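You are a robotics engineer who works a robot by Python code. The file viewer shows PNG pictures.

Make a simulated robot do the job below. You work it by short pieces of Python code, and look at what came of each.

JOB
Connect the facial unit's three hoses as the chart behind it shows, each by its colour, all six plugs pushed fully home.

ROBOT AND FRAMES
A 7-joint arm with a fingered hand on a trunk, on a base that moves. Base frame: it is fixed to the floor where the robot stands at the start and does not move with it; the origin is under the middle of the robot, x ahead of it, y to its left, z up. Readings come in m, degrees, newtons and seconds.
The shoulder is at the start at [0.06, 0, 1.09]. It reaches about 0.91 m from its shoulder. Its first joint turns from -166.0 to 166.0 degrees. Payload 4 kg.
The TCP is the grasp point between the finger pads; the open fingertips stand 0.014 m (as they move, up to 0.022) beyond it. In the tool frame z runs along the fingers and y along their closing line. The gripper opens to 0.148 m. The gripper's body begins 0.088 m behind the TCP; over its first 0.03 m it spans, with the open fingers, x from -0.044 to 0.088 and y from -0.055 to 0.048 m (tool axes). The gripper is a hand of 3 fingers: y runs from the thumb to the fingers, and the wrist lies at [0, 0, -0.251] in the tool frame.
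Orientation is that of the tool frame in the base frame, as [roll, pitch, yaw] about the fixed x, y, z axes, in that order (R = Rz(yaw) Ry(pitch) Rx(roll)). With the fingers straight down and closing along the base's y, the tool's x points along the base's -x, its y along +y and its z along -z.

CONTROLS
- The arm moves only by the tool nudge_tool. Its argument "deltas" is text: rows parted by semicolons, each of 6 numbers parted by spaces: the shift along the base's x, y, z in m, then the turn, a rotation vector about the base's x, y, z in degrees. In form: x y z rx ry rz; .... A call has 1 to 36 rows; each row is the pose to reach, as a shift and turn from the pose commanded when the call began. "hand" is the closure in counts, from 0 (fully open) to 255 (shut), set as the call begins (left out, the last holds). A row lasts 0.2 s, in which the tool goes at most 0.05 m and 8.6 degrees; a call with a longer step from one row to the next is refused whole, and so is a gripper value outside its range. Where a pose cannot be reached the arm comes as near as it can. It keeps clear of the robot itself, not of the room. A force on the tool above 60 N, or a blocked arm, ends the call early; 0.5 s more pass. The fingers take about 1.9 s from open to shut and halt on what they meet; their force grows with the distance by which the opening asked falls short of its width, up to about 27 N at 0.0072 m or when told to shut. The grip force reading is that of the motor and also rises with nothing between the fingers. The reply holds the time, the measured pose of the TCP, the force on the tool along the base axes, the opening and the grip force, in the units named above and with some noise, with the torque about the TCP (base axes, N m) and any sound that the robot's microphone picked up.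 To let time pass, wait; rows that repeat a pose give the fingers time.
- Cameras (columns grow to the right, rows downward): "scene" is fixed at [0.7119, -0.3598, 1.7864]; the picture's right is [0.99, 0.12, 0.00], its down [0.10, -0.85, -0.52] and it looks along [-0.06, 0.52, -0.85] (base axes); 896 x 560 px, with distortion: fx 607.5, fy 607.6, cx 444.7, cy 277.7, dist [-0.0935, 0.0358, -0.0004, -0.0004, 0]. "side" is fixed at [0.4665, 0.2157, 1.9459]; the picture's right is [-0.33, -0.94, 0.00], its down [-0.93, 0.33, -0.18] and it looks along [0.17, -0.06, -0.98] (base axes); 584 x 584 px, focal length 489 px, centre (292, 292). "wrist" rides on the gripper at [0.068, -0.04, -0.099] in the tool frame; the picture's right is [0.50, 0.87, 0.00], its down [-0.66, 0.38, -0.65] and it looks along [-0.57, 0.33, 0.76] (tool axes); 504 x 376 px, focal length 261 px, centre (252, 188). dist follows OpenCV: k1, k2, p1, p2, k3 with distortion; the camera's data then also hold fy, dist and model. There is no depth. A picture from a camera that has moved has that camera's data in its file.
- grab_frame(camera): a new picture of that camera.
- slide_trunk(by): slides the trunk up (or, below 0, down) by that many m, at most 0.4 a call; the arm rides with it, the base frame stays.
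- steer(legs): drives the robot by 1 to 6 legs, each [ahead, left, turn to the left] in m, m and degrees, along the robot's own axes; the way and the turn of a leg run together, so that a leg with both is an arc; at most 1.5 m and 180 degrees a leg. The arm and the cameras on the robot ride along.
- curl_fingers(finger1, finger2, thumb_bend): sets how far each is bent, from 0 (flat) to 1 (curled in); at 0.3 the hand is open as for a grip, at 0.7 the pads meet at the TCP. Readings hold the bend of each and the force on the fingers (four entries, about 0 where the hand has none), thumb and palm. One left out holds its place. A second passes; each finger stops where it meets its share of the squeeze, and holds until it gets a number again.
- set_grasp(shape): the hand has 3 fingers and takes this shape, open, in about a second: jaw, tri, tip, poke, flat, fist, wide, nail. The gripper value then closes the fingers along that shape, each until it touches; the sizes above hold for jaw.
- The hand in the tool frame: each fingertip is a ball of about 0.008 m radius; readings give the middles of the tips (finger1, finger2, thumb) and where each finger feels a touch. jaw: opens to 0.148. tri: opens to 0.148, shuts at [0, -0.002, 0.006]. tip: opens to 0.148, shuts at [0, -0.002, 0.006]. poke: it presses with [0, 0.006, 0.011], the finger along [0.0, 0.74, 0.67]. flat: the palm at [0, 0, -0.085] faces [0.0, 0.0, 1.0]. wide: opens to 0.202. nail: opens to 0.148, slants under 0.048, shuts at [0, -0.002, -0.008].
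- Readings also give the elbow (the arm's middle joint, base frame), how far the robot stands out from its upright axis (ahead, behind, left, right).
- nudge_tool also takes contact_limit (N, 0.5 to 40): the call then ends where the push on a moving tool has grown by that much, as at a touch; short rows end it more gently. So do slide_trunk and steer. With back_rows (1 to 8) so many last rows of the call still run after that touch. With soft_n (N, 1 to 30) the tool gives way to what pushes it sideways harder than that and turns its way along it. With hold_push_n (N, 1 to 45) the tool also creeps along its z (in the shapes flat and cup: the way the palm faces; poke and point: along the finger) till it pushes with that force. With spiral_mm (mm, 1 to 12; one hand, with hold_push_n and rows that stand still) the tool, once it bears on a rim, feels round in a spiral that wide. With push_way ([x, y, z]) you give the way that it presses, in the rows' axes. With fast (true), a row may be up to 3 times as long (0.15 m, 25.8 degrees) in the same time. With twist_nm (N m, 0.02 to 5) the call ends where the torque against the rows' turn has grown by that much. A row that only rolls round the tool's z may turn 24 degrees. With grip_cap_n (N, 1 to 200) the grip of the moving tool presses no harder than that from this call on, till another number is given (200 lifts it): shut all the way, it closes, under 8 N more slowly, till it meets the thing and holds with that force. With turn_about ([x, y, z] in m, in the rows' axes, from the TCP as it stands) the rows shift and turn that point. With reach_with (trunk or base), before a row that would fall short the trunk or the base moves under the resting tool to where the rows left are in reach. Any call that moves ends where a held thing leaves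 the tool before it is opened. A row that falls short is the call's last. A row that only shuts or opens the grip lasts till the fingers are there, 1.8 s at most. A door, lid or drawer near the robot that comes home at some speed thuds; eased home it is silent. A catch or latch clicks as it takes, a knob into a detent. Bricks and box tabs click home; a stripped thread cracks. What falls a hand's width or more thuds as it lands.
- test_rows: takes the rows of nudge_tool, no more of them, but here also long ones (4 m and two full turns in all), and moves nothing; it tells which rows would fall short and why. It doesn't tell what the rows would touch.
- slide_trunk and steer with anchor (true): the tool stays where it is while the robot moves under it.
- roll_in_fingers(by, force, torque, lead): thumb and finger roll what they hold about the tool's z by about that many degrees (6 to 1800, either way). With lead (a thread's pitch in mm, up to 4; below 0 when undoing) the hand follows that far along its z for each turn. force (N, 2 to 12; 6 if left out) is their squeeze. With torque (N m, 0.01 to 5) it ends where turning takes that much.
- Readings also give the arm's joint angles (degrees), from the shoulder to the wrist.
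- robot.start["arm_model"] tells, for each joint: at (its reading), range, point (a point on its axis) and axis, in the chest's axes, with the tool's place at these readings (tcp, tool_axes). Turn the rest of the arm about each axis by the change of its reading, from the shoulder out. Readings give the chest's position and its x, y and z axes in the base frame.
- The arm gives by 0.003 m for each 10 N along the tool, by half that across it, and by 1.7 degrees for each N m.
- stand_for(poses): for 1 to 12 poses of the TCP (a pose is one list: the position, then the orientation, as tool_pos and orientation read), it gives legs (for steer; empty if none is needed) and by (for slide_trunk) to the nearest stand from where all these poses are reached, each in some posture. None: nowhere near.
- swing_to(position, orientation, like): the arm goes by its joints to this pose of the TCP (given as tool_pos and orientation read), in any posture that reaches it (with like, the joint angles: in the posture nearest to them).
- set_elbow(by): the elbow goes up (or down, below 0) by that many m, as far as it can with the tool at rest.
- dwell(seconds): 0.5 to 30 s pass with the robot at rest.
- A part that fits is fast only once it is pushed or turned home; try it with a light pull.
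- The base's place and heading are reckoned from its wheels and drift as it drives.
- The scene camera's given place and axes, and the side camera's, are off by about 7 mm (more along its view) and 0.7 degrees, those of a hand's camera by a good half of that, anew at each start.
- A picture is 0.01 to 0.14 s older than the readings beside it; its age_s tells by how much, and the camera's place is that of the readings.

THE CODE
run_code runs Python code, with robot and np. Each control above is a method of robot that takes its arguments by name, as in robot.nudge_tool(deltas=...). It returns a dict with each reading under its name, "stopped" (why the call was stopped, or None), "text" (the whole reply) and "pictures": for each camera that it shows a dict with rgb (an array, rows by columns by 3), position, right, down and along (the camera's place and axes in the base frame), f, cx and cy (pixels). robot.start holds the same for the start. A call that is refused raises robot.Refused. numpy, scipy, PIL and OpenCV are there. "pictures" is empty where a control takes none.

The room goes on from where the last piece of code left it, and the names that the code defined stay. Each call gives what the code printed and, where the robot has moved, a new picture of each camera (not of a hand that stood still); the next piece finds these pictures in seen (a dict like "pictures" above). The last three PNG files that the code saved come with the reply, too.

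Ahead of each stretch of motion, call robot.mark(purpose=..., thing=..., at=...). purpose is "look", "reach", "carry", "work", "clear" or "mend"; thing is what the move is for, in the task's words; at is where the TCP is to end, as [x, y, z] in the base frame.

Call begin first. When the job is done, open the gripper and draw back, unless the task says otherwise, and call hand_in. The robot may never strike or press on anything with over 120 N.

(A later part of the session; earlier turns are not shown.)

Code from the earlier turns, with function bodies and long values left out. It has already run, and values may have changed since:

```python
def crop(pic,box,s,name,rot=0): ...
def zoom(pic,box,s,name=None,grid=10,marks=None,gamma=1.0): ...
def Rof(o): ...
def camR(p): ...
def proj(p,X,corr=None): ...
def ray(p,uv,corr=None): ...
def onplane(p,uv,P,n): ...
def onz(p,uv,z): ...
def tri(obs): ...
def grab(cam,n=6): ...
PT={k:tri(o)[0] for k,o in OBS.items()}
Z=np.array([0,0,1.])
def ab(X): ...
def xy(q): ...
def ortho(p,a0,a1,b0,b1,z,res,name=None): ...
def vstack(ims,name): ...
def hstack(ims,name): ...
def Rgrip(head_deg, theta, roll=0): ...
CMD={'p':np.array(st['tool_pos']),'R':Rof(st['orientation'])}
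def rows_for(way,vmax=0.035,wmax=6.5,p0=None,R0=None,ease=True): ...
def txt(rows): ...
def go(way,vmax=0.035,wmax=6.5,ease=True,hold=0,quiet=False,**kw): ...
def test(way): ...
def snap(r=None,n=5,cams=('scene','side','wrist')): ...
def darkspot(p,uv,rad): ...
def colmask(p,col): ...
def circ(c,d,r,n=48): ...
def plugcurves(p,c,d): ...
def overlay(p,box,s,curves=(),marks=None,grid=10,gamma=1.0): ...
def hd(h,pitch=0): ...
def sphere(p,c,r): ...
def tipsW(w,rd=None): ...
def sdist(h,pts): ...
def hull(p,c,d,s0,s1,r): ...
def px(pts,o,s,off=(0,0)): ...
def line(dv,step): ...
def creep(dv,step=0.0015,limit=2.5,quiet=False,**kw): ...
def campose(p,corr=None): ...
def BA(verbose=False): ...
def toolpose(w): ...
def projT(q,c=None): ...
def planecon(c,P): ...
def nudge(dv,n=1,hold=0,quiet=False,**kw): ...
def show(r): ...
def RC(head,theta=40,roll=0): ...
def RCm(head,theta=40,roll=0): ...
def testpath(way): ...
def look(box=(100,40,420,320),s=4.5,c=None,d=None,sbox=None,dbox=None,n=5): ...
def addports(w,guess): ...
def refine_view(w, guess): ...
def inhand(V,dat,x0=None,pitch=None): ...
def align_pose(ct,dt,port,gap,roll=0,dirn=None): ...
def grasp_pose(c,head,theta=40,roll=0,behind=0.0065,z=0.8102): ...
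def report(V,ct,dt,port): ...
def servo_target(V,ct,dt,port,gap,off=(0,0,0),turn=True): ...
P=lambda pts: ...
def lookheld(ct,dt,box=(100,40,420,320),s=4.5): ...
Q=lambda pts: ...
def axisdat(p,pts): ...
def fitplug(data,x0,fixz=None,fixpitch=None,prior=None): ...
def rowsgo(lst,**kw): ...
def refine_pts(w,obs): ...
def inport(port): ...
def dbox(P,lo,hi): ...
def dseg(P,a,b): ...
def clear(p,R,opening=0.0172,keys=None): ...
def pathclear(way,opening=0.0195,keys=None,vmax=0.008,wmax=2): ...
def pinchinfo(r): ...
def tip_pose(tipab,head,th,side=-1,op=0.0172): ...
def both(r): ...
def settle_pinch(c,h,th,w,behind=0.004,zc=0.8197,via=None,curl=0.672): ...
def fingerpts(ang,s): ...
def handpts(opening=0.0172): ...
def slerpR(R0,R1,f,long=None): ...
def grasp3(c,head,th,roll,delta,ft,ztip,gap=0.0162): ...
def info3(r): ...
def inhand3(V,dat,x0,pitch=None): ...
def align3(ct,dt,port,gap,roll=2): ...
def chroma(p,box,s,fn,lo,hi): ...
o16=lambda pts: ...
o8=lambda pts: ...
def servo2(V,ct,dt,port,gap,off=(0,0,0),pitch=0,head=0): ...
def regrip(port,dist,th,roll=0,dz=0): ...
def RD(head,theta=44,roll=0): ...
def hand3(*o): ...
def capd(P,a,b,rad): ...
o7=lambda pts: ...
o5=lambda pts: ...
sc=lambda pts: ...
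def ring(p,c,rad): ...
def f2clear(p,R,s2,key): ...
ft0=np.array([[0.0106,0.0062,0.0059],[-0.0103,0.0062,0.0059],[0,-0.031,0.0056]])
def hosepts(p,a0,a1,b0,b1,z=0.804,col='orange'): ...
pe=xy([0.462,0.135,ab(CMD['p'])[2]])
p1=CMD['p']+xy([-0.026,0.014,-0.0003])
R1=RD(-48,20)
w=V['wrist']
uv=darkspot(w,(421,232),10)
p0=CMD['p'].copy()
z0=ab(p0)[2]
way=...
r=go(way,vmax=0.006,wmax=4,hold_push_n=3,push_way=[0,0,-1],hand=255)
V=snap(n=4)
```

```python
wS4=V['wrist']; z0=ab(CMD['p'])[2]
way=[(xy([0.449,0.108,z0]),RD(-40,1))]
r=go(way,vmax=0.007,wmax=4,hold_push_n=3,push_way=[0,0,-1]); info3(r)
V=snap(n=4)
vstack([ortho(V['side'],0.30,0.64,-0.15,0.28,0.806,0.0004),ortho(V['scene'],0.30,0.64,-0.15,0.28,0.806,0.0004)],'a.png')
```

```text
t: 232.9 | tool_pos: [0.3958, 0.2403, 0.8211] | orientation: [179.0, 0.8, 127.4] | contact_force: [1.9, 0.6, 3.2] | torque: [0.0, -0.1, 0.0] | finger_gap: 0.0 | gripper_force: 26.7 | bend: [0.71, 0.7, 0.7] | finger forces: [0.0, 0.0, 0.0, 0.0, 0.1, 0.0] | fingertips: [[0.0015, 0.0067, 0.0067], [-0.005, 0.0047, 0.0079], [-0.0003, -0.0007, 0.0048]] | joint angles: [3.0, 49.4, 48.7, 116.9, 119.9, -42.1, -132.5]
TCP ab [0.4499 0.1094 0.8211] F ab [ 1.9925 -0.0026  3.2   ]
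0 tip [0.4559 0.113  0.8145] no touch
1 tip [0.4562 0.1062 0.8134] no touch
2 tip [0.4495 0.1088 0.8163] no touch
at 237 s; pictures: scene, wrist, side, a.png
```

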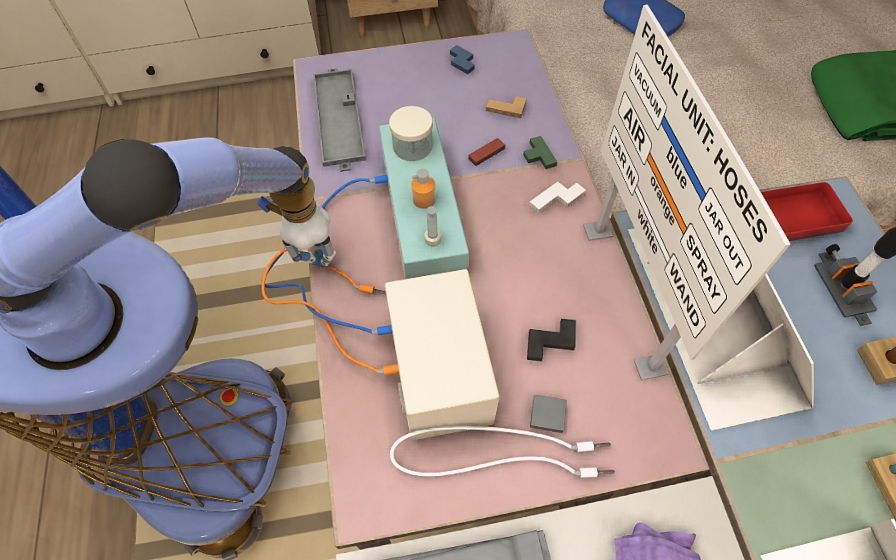

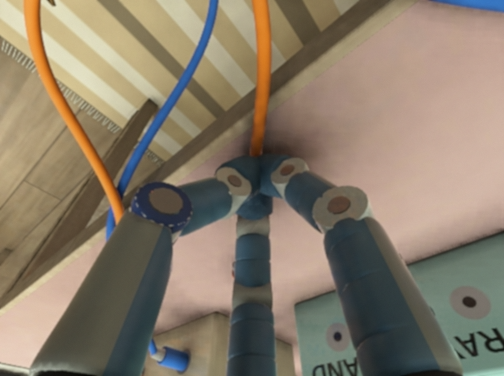

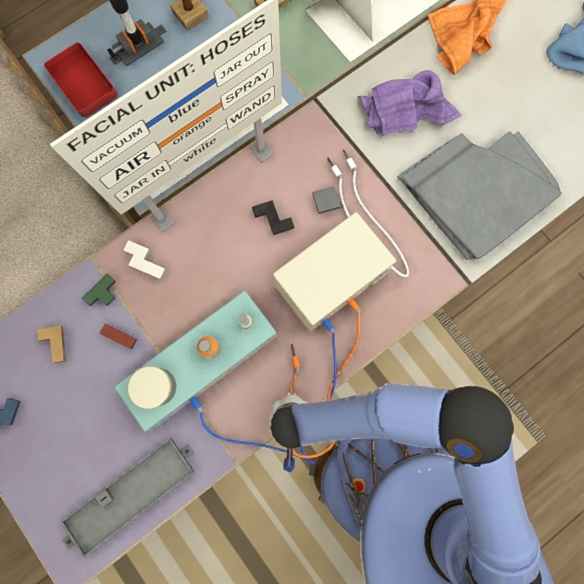

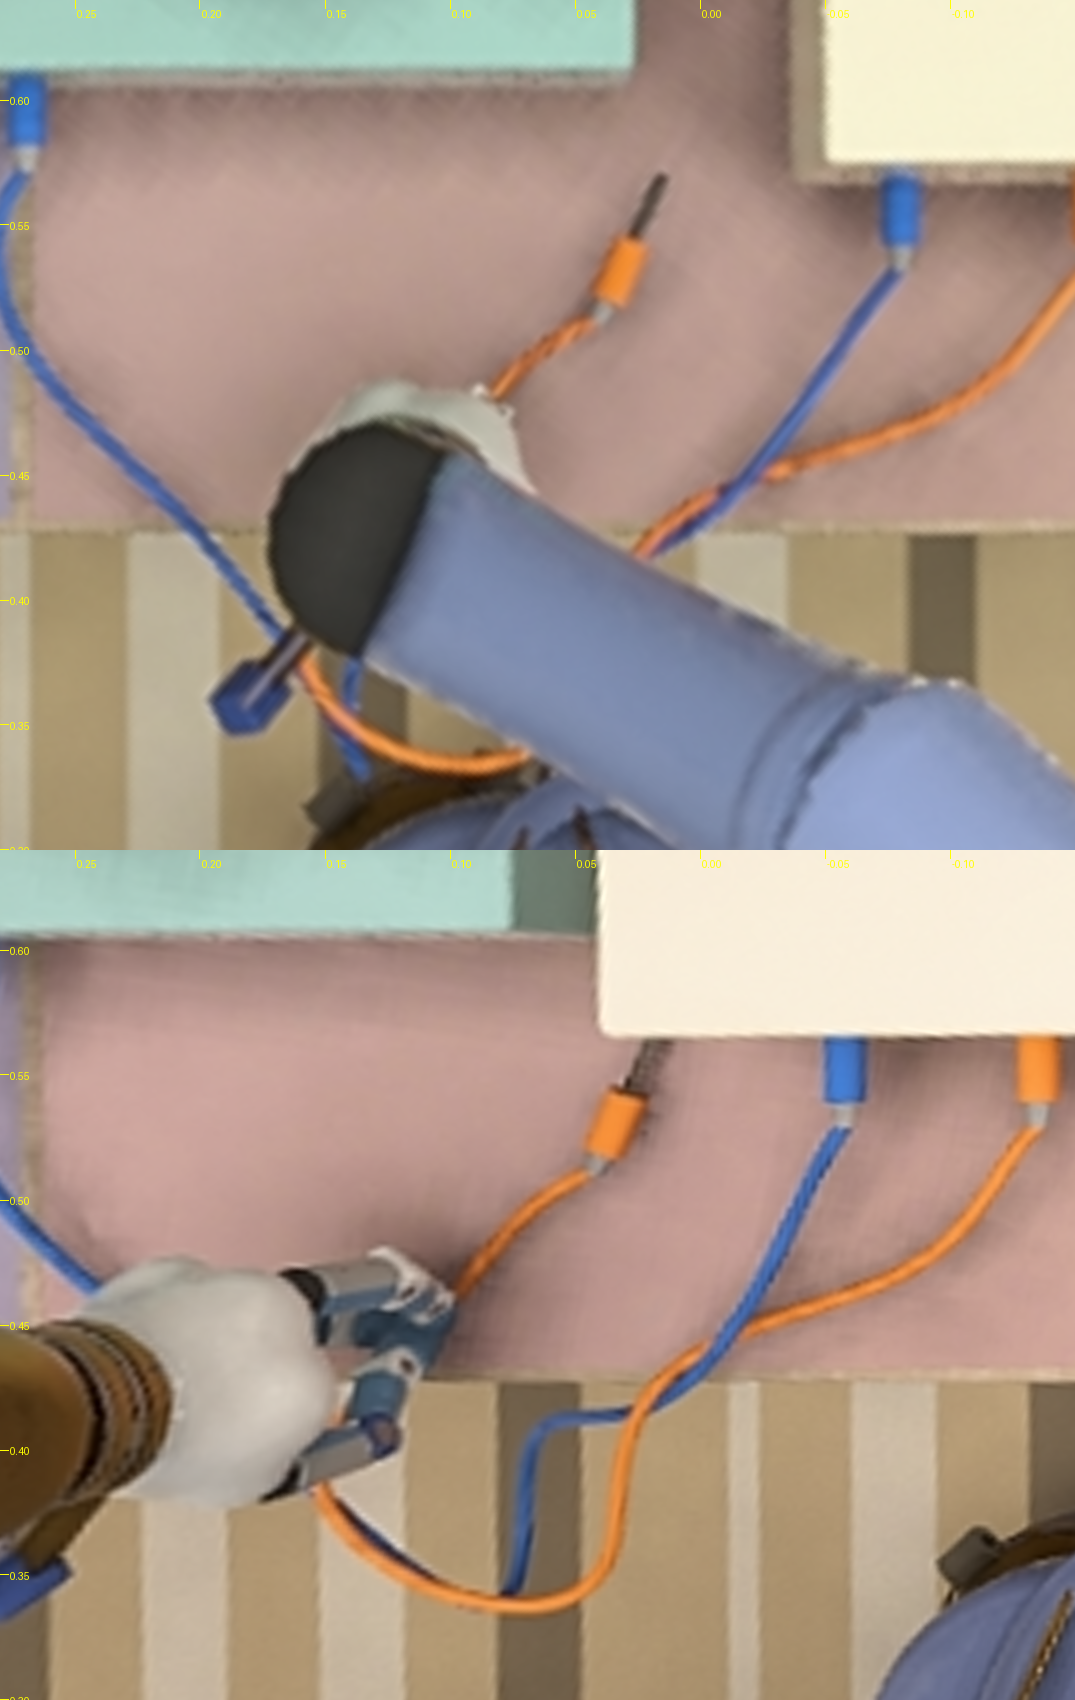

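```python
wS5=V['wrist']
robot.mark(purpose='clear',thing='orange hose',at=list(map(float,CMD['p']+xy([0.01,-0.005,0.03]))))
r=rowsgo([(0,0,0.4),(0,0,0.8),(0,0,1.2),(0,0,1.7),(0,0,2.5),(0,0,4),(0,0,7)])
r=go([(CMD['p']+xy([0.012,-0.008,0.022]),CMD['R'])],vmax=0.008,hand=176,hold=1)
V=snap(n=5)
vstack([ortho(V['side'],0.30,0.64,-0.15,0.28,0.806,0.0004),ortho(V['scene'],0.30,0.64,-0.15,0.28,0.806,0.0004)],'a.png')
```

```text
t: 238.8 | tool_pos: [0.3953, 0.239, 0.8262] | orientation: [179.2, 0.7, 127.5] | contact_force: [-1.3, 0.1, 0.4] | torque: [0.03, -0.01, 0.0] | finger_gap: 0.0 | gripper_force: 26.5 | bend: [0.7, 0.7, 0.7] | finger forces: [0.1, 0.0, 0.0, 0.1, 0.0, 0.1] | fingertips: [[0.0038, 0.0054, 0.0073], [-0.0063, 0.0039, 0.0075], [-0.0004, -0.0034, 0.0059]] | joint angles: [3.7, 48.9, 49.6, 116.8, 120.8, -42.9, -133.3]
TCP ab [0.4491 0.1083 0.8262] F ab [-1.2089  0.4884  0.4   ]
t: 240.7 | tool_pos: [0.4087, 0.235, 0.8496] | orientation: [179.2, 0.7, 127.5] | contact_force: [0.5, -0.4, -0.3] | torque: [0.02, 0.03, 0.02] | finger_gap: 0.046 | gripper_force: 0.0 | bend: [0.58, 0.58, 0.58] | finger forces: [0.0, 0.0, 0.1, 0.1, 0.0, 0.0] | fingertips: [[0.0262, 0.0155, 0.0059], [-0.027, 0.015, 0.0066], [0.0001, -0.0315, 0.0059]] | joint angles: [6.7, 47.7, 52.6, 114.8, 124.1, -46.3, -137.9]
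TCP ab [0.4606 0.1004 0.8496] F ab [ 0.3556 -0.5325 -0.3   ]
at 241 s; pictures: scene, wrist, side, a.png
```

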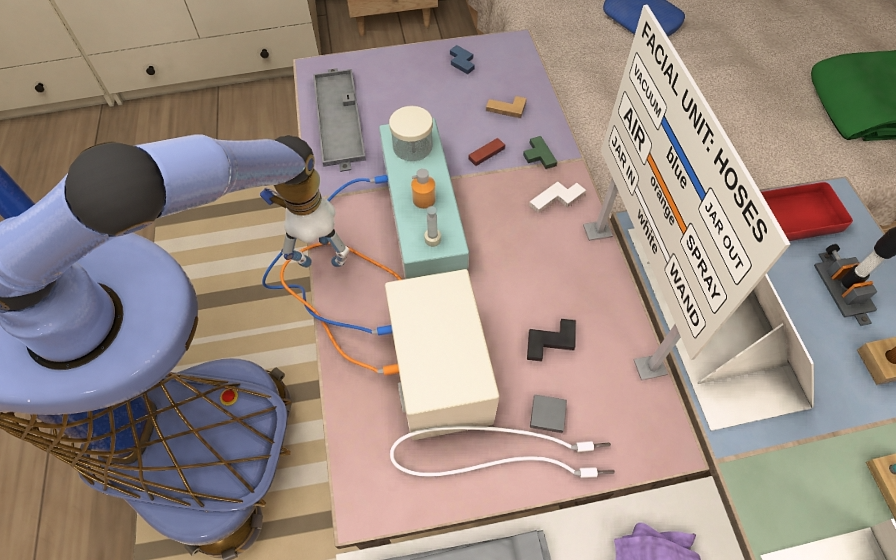

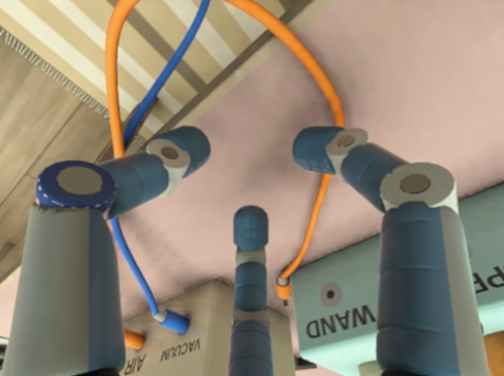

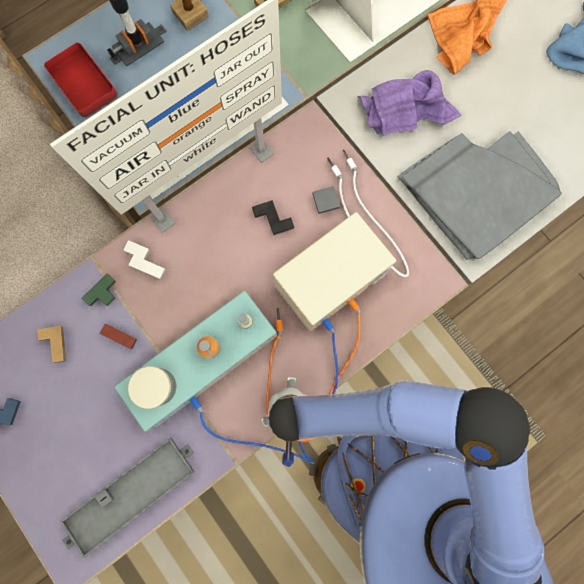

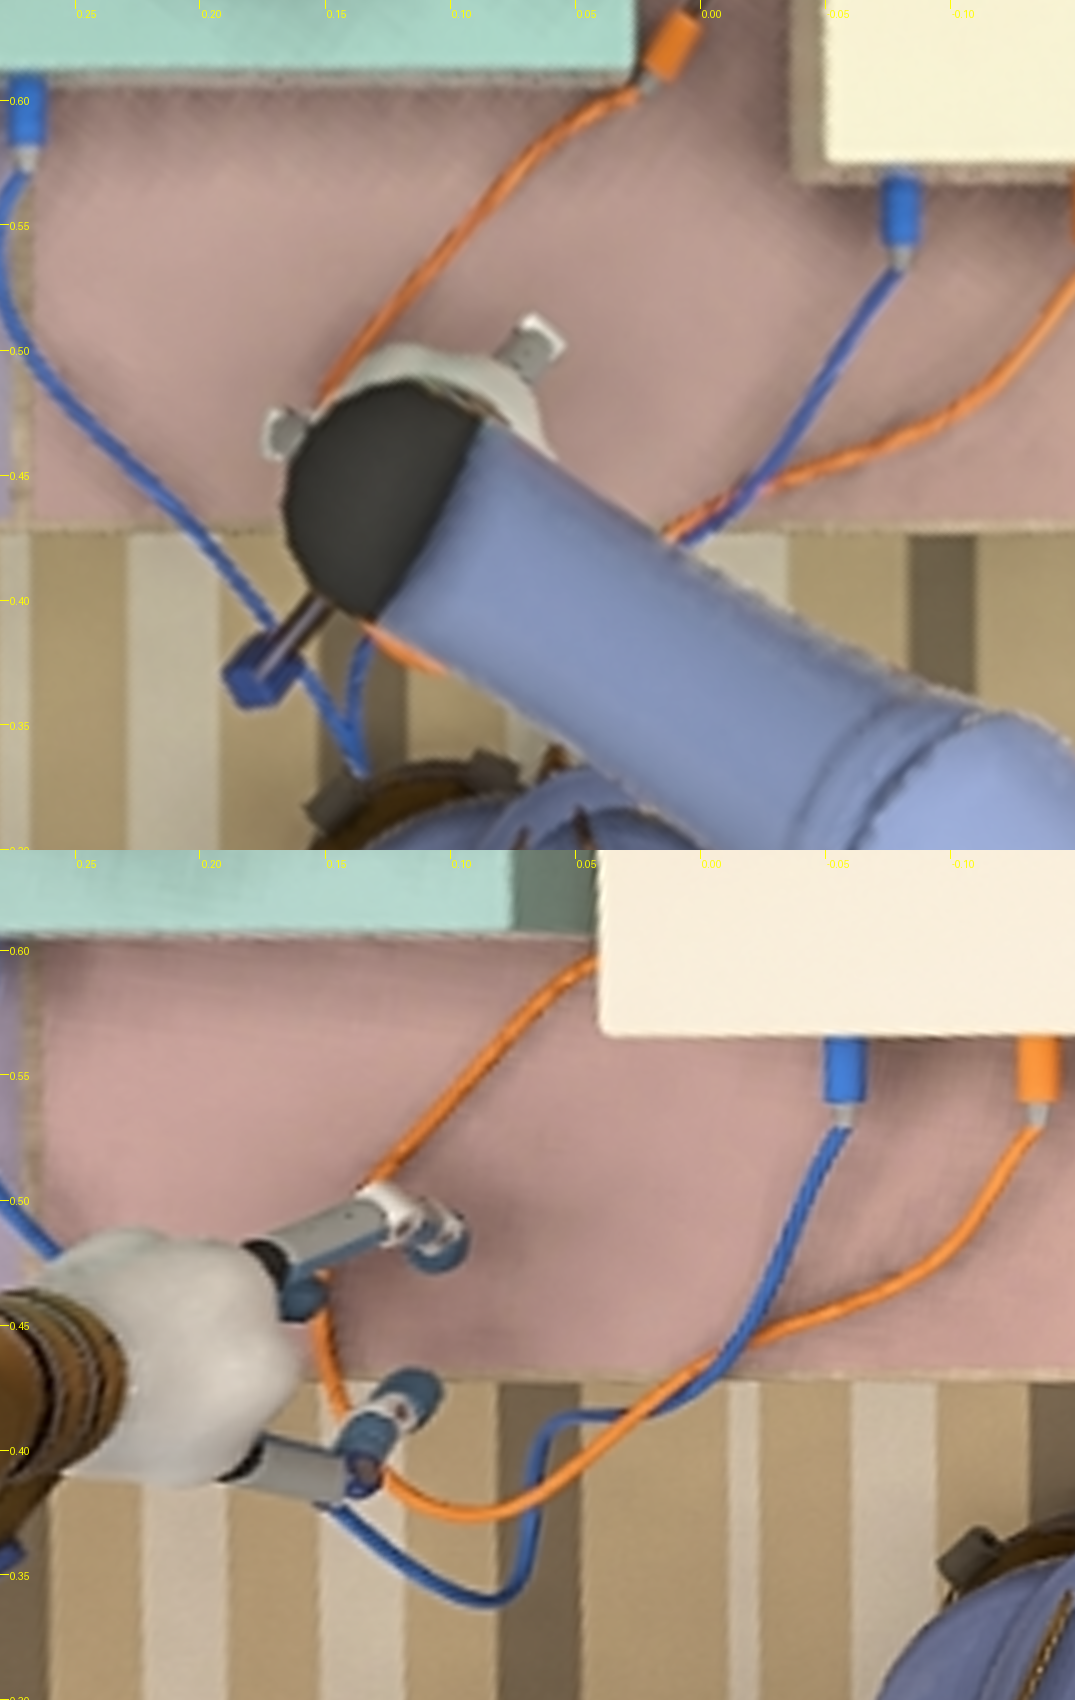

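```python
H=hosepts(V['scene'],0.52,0.56,0.08,0.13); mu=H.mean(0); e=np.linalg.svd(H-mu)[2][0]; e*=np.sign(e[0]); hh=np.degrees(np.arctan2(e[1],e[0])); print(mu,hh)
Ph=mu+e*(0.540-mu[0])/e[0]; print(Ph)
Rh=Rgrip(hh,1,0)
pg=xy([Ph[0],Ph[1],0])-Rh@np.array([0,-0.0018,0]); pg[2]=0.8165
print(ab(pg),clear(pg,Rh,(0.009,0.009),['unit','teal','tops','table','jout']))
p0=CMD['p'].copy(); R0=CMD['R'].copy()
way=[(xy([0.515,0.105,0.845]),slerpR(R0,Rh,0.8)),(pg+Z*0.009,Rh)]
print(testpath(way+[(pg,Rh),(xy([0.45,0.15,0.8165]),Rgrip(-20,1))]),pathclear(way,(0.012,0.012),['unit','teal','tops','table','jout']))
for h_ in (-30,-20,-10,0,10,20):
    cc=np.array([0.605-0.041*np.cos(np.radians(h_)),0.08,0.808]); o=[]
    for th in (11,15,18):
        p,R=grasp3(xy(cc),h_,th,1.8,0.008,ft0,0.8095); o.append(clear(p,R,(0.012,0.031),['teal'])['teal'])
    print(h_,o)
```

```text
[0.5398 0.1015] -43.22374892046437
[0.54   0.1013]
[0.5412 0.1026 0.8165] {'unit': 98.2, 'teal': 11.8, 'tops': 37.5, 'table': 1.4, 'jout': 110.5}
every row is in reach {'unit': 98.2, 'teal': 10.5, 'tops': 35.5, 'table': 10.3, 'jout': 111.4}
-30 [-5.0, -1.5, 1.3]
-20 [-0.2, 3.9, 7.1]
-10 [3.9, 8.2, 11.4]
0 [7.8, 12.1, 15.2]
10 [11.4, 15.6, 18.6]
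20 [14.6, 18.5, 21.3]
at 241 s; pictures: scene, wrist, side
```

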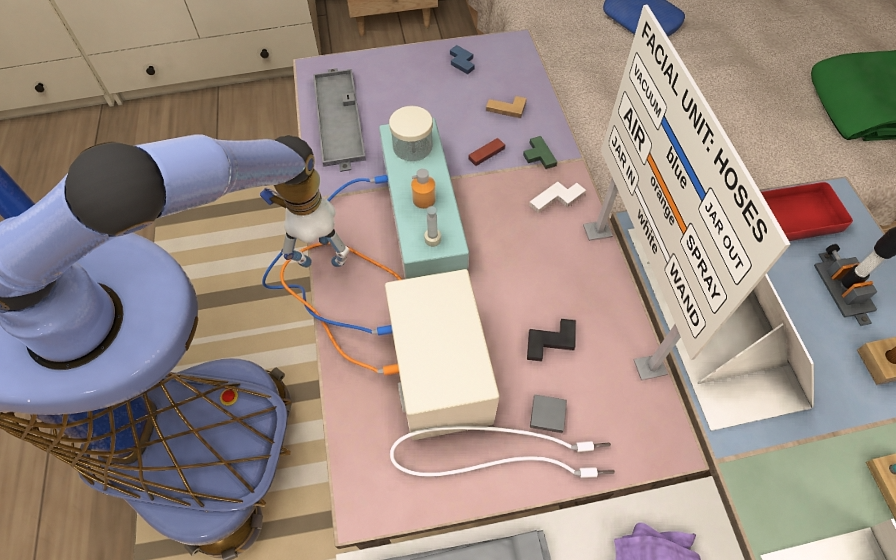

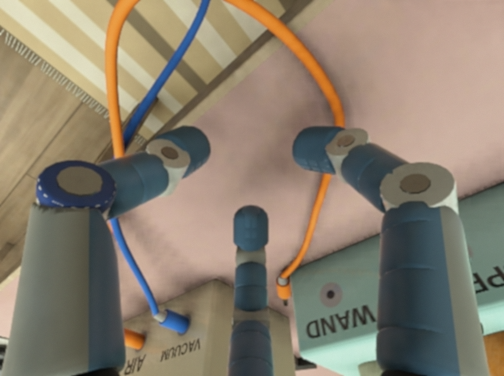

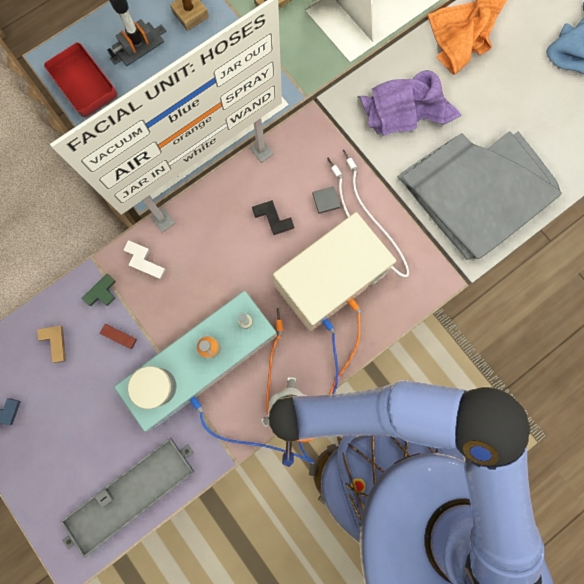

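```python
Ph=mu+e*(0.544-mu[0])/e[0]; pg=xy([Ph[0],Ph[1],0])-Rh@np.array([0,-0.0018,0]); pg[2]=0.8165
way=[(xy([0.515,0.102,0.845]),slerpR(R0,Rh,0.8)),(pg+Z*0.009,Rh)]
robot.mark(purpose='mend',thing='orange hose, to park its plug against the teal box',at=list(map(float,pg)))
r=go(way,vmax=0.014,wmax=5,hand=248,hold=1)
V=snap(n=4); w=V['wrist']; T_,R_=toolpose(w); print('TCP cam',ab(T_)); ft=np.array(r['fingertips'])
mid=T_+R_@((ft[0]+ft[1])/4+ft[2]/2); print('mid',ab(mid))
foot=mid.copy(); foot[2]=0.804
zoom(w,(150,60,350,260),5,'a.png',marks=[proj(w,foot)],gamma=0.8)
```

```text
t: 243.0 | tool_pos: [0.489, 0.258, 0.8232] | orientation: [-179.5, 1.2, 154.7] | contact_force: [0.3, -0.3, 0.3] | torque: [0.0, 0.0, -0.02] | finger_gap: 0.0047 | gripper_force: 0.0 | bend: [0.69, 0.69, 0.68] | finger forces: [0.0, 0.0, 0.1, 0.1, 0.0, 0.0] | fingertips: [[0.0088, 0.0054, 0.0059], [-0.0081, 0.006, 0.0058], [-0.0005, -0.0108, 0.0062]] | joint angles: [4.4, 61.8, 54.3, 94.9, 119.6, -57.0, -172.2]
TCP ab [0.5441 0.0981 0.8232] F ab [ 0.1952 -0.3767  0.3   ]
TCP cam [0.5433 0.0985 0.8253]
mid [0.5417 0.0965 0.8193]
at 243 s; pictures: scene, wrist, side, a.png
```

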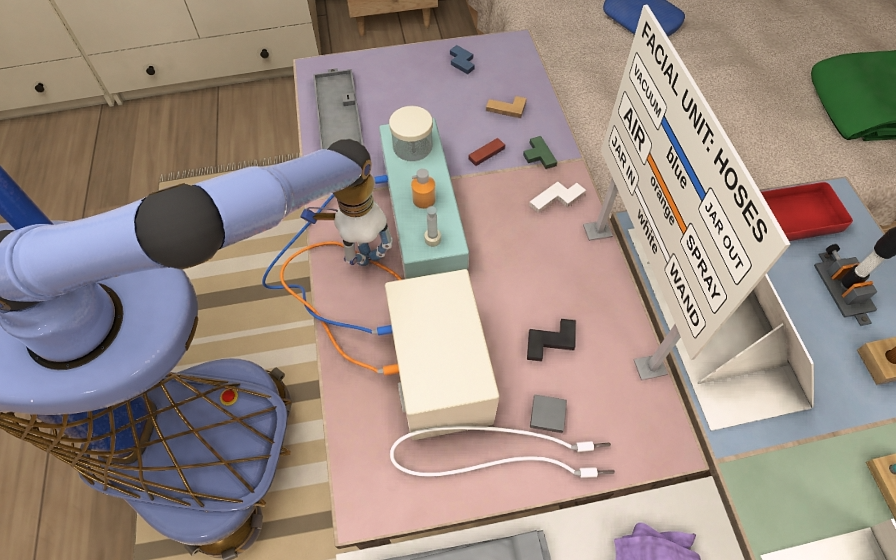

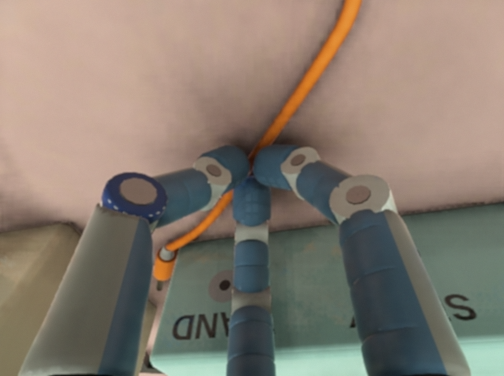

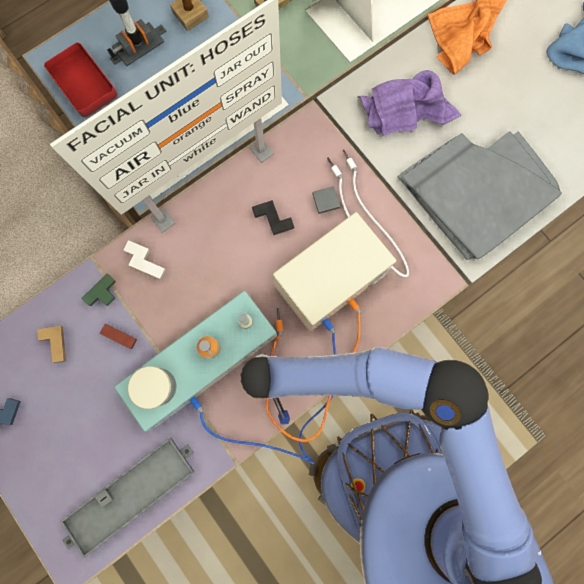

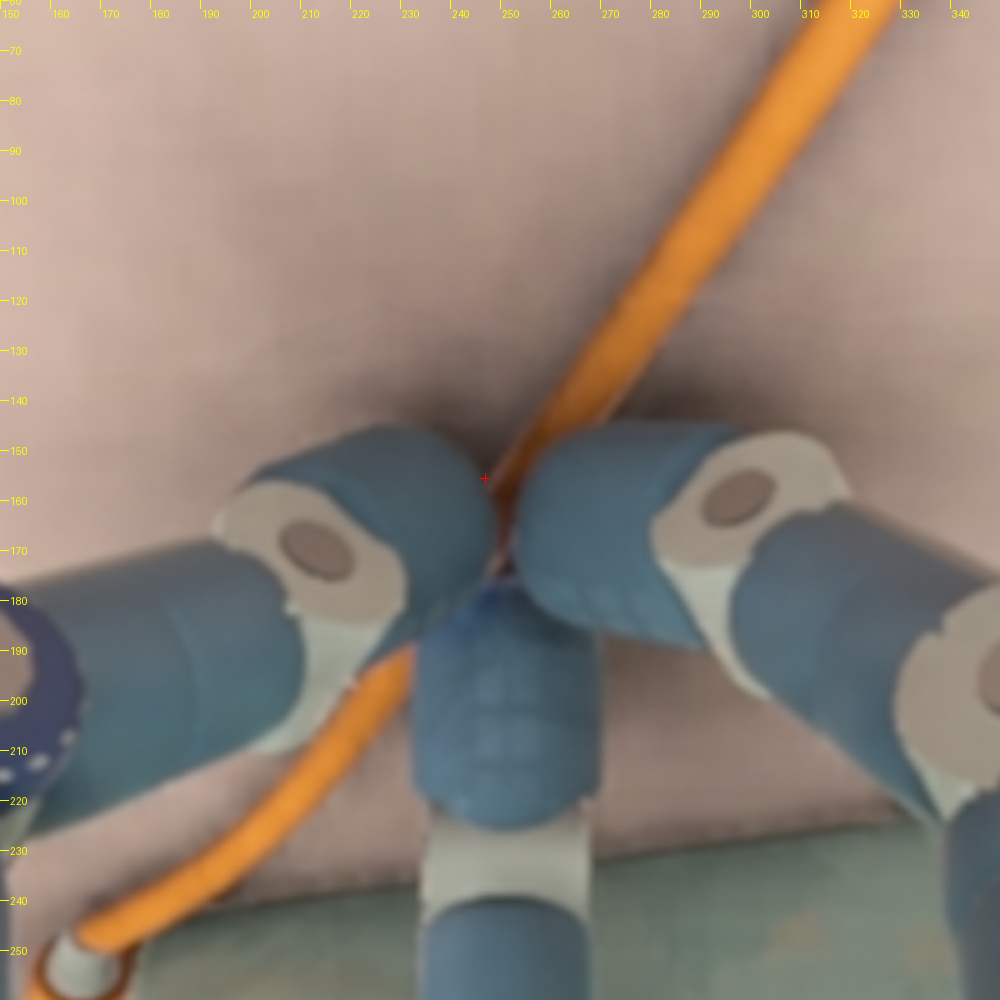

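```python
r=rowsgo([(0,2.5,-2),(0,3.7,-4.5),(0,3.7,-6.5),(0,3.7,-8),(0,3.7,-8.7),(0,3.7,-8.7),(0,3.7,-8.7)]); info3(r)
w=grab('wrist',3); print(ab(toolpose(w)[0]))
zoom(w,(150,60,350,260),5,'a.png',gamma=0.8)
```

```text
t: 244.4 | tool_pos: [0.4878, 0.2603, 0.8179] | orientation: [-179.6, 1.2, 154.7] | contact_force: [0.1, 0.2, 1.9] | mean force: [0.03, 0.34, 2.97] | torque: [0.02, -0.01, 0.03] | finger_gap: 0.005 | gripper_force: 0.0 | bend: [0.69, 0.69, 0.68] | finger forces: [0.0, 0.0, 0.0, 0.0, 0.0, 0.1] | fingertips: [[0.0078, 0.0048, 0.0063], [-0.0094, 0.005, 0.0065], [-0.0005, -0.0108, 0.0062]] | joint angles: [3.8, 62.5, 53.8, 94.7, 118.9, -56.5, -171.5]
TCP ab [0.5437 0.1006 0.8179] F ab [0.1314 0.315  2.97  ]
0 tip [0.5413 0.1093 0.8114] no touch
1 tip [0.554  0.0978 0.8116] no touch
2 tip [0.5368 0.0922 0.8118] no touch
[0.5424 0.102  0.8177]
at 244 s; pictures: scene, wrist, side, a.png
```

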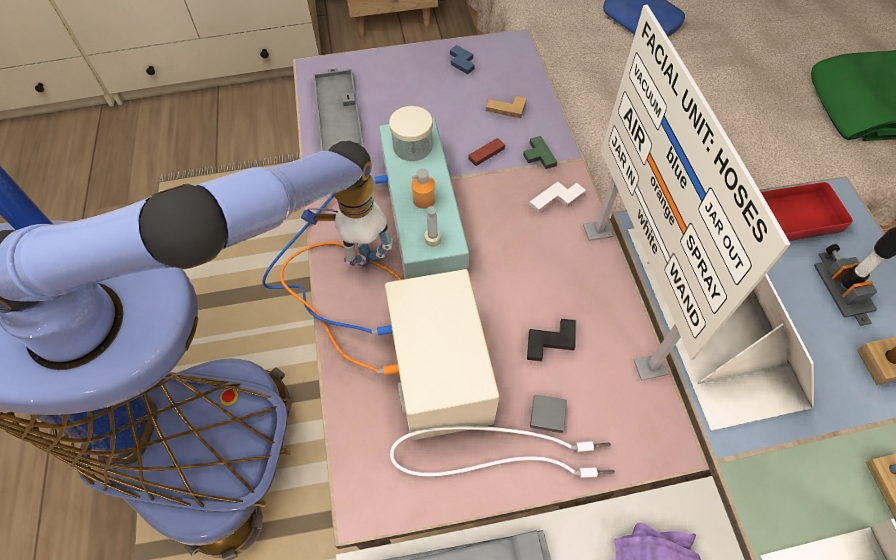

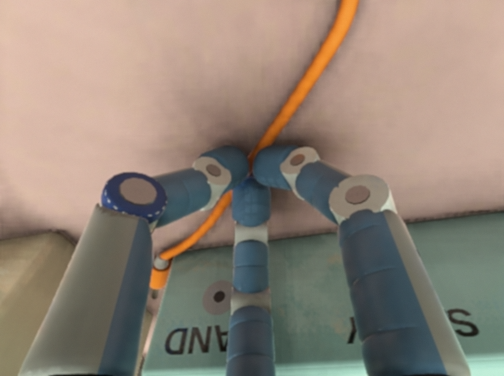

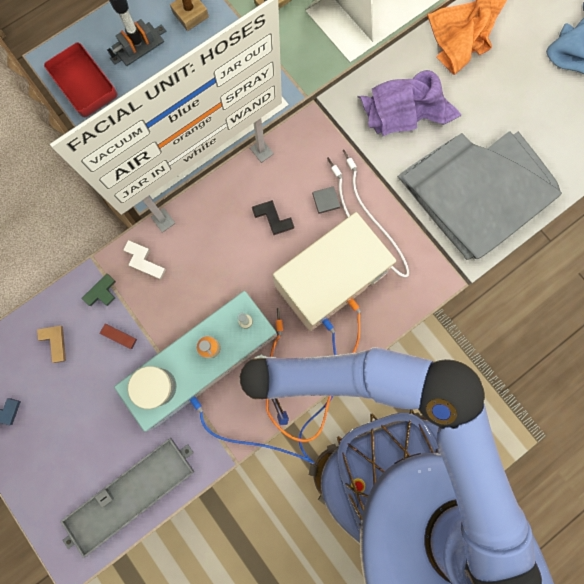

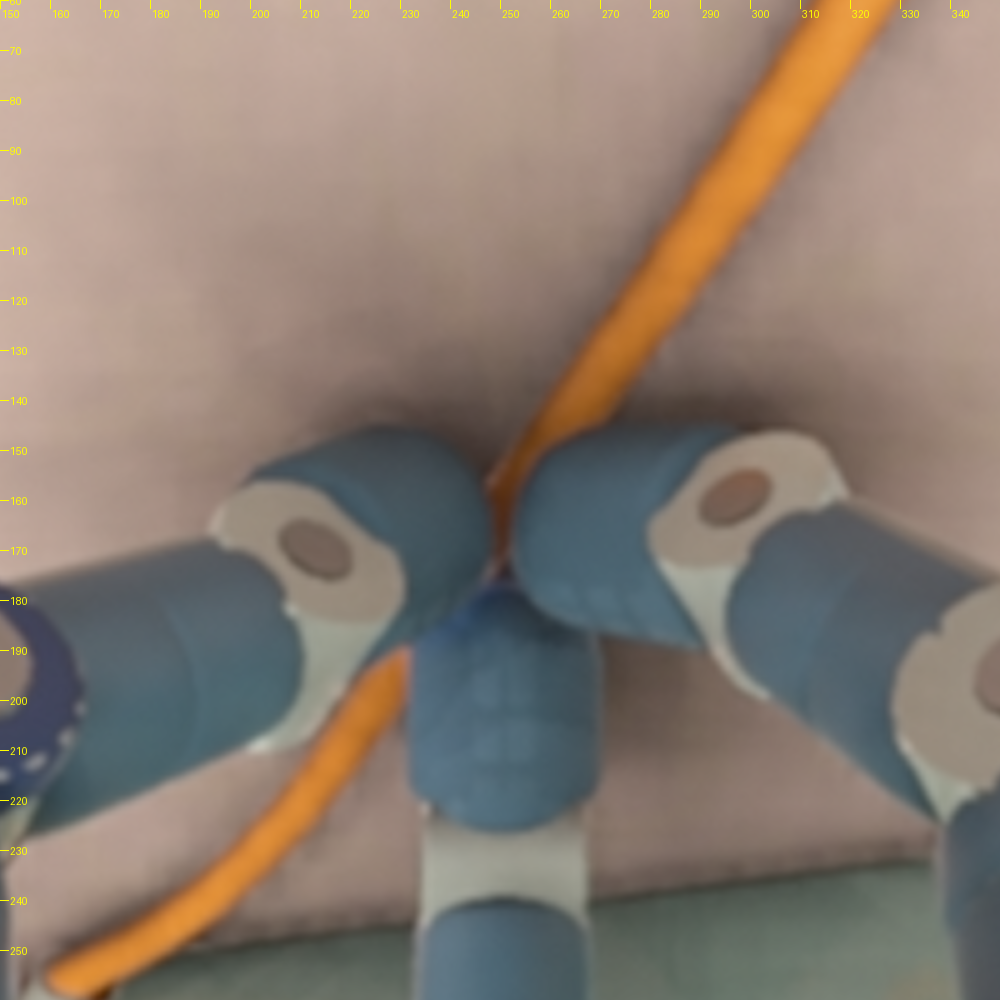

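```python
z0=ab(CMD['p'])[2]
way=[(xy([0.505,0.095,z0]),Rgrip(-45,1)),(xy([0.468,0.108,z0]),Rgrip(-40,1)),(xy([0.455,0.138,z0]),Rgrip(-27,1))]
robot.mark(purpose='mend',thing='orange hose, to park its plug against the teal box',at=list(map(float,way[-1][0])))
r=go(way,vmax=0.008,wmax=4,hold_push_n=3.5,push_way=[0,0,-1]); info3(r)
V=snap(n=4)
vstack([ortho(V['side'],0.30,0.64,-0.15,0.28,0.806,0.0004),ortho(V['scene'],0.30,0.64,-0.15,0.28,0.806,0.0004)],'a.png')
```

```text
t: 248.3 | tool_pos: [0.391, 0.2663, 0.8164] | orientation: [-179.4, 1.1, 170.8] | contact_force: [-0.3, -0.6, 4.8] | torque: [-0.01, -0.01, -0.02] | finger_gap: 0.0031 | gripper_force: 0.2 | bend: [0.68, 0.69, 0.69] | finger forces: [2.1, 0.0, 0.0, 0.1, 0.1, 0.0] | fingertips: [[0.0109, 0.0057, 0.0072], [-0.0085, 0.0048, 0.0059], [-0.0005, -0.0108, 0.0062]] | touch: [[0.0084, 0.0059, 0.0161], -, -] | joint angles: [3.5, 57.4, 56.4, 112.9, 113.0, -51.2, -169.6]
TCP ab [0.4532 0.1356 0.8164] F ab [-0.4674 -0.4812  4.8   ]
0 tip [0.4462 0.1455 0.8089] touch [0.4486 0.1444 0.8001] touch-tip tool [-2.5  0.2  8.9] up -8.9
1 tip [0.463  0.136  0.8106] no touch
2 tip [0.4489 0.1256 0.8103] no touch
at 248 s; pictures: scene, wrist, side, a.png
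```

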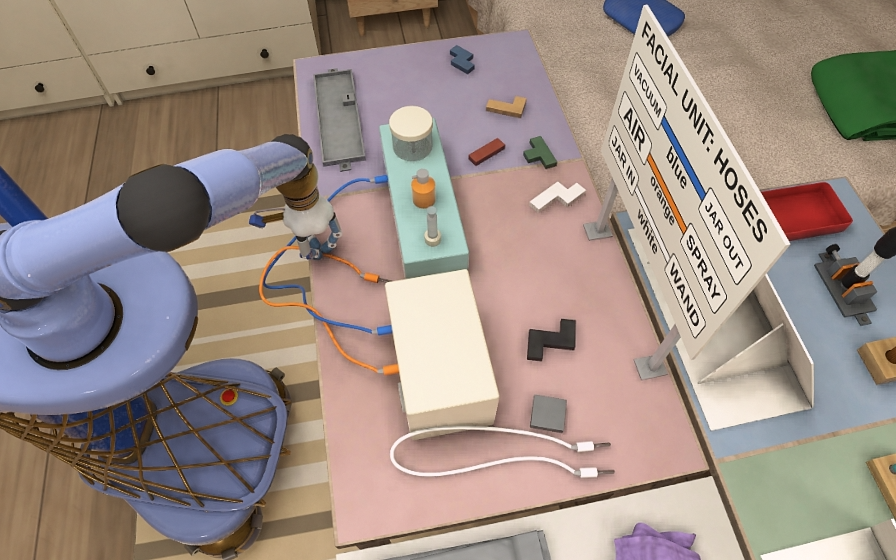

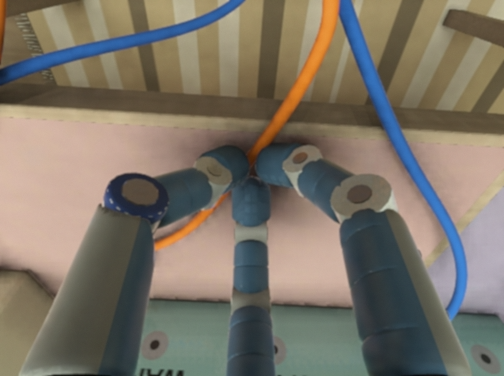

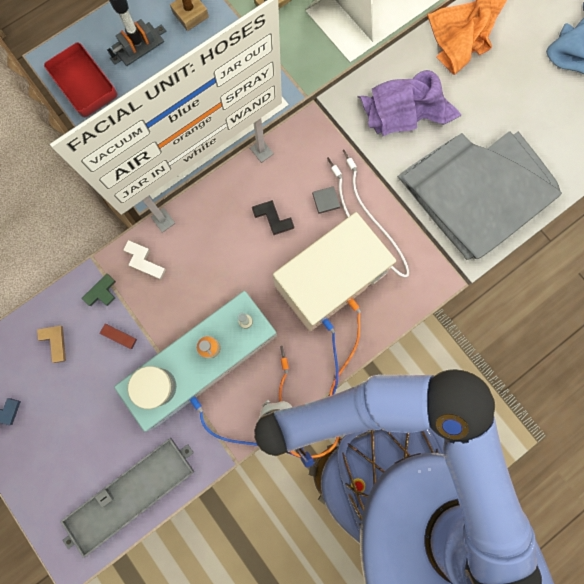

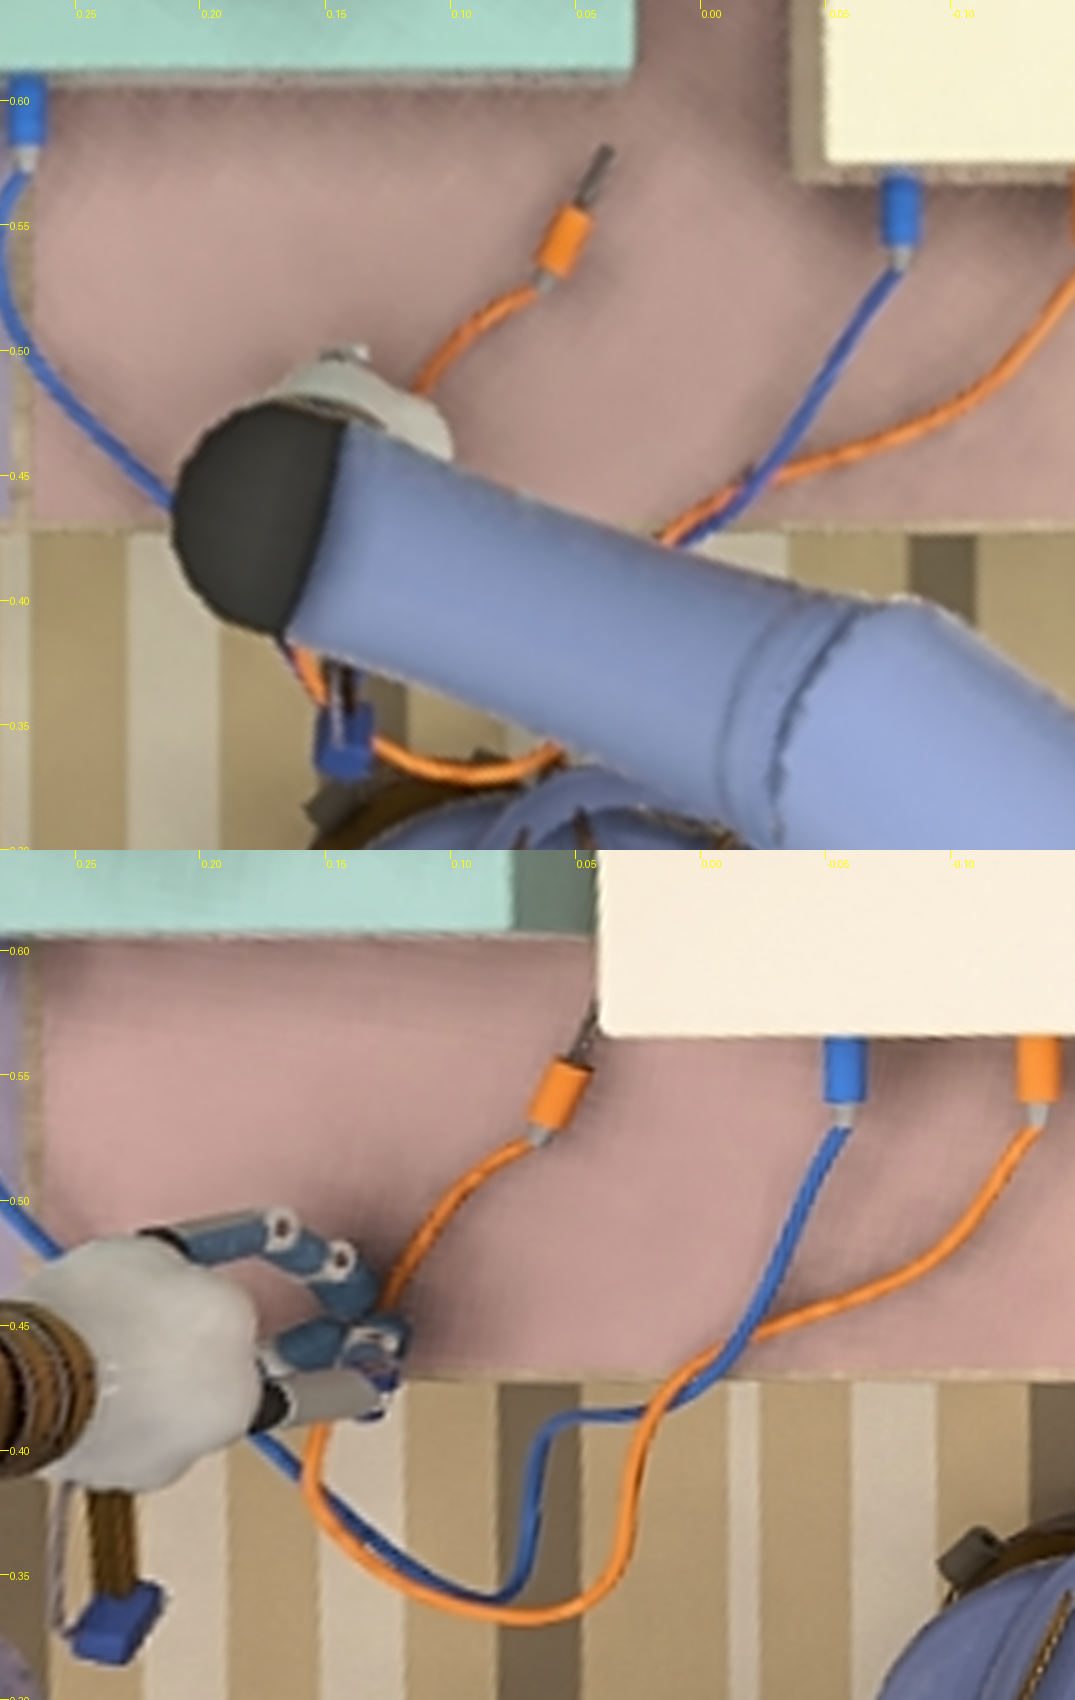

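```python
z0=ab(CMD['p'])[2]
way=[(xy([0.453,0.168,z0+0.0003]),Rgrip(-3,1))]
r=go(way,vmax=0.005,wmax=4,hold_push_n=3.5,push_way=[0,0,-1]); info3(r)
V=snap(n=4)
vstack([ortho(V['side'],0.30,0.64,-0.15,0.28,0.806,0.0004),ortho(V['scene'],0.30,0.64,-0.15,0.28,0.806,0.0004)],'a.png')
```

```text
t: 249.7 | tool_pos: [0.3856, 0.2816, 0.8164] | orientation: [-180.0, 1.2, -178.2] | contact_force: [1.4, 0.7, 1.2] | torque: [-0.01, 0.03, -0.01] | finger_gap: 0.0061 | gripper_force: 0.1 | bend: [0.69, 0.69, 0.68] | finger forces: [0.0, 0.0, 0.1, 0.0, 0.0, 0.0] | fingertips: [[0.0091, 0.0052, 0.0058], [-0.0085, 0.0048, 0.0059], [0.0, -0.01, 0.0058]] | joint angles: [9.3, 71.3, 70.5, 112.5, 99.9, -65.7, -173.7] | out of reach, approached as far as the arm can: row 5 (row 5: joint 7 at its end (1 is at the shoulder); short by 0.004 m and 3.0 degrees)
TCP ab [0.4527 0.1518 0.8164] F ab [1.5461 0.2439 1.2   ]
0 tip [0.4455 0.1593 0.8104] no touch
1 tip [0.4623 0.1541 0.8107] no touch
2 tip [0.4501 0.1422 0.8106] no touch
at 250 s; pictures: scene, wrist, side, a.png
```

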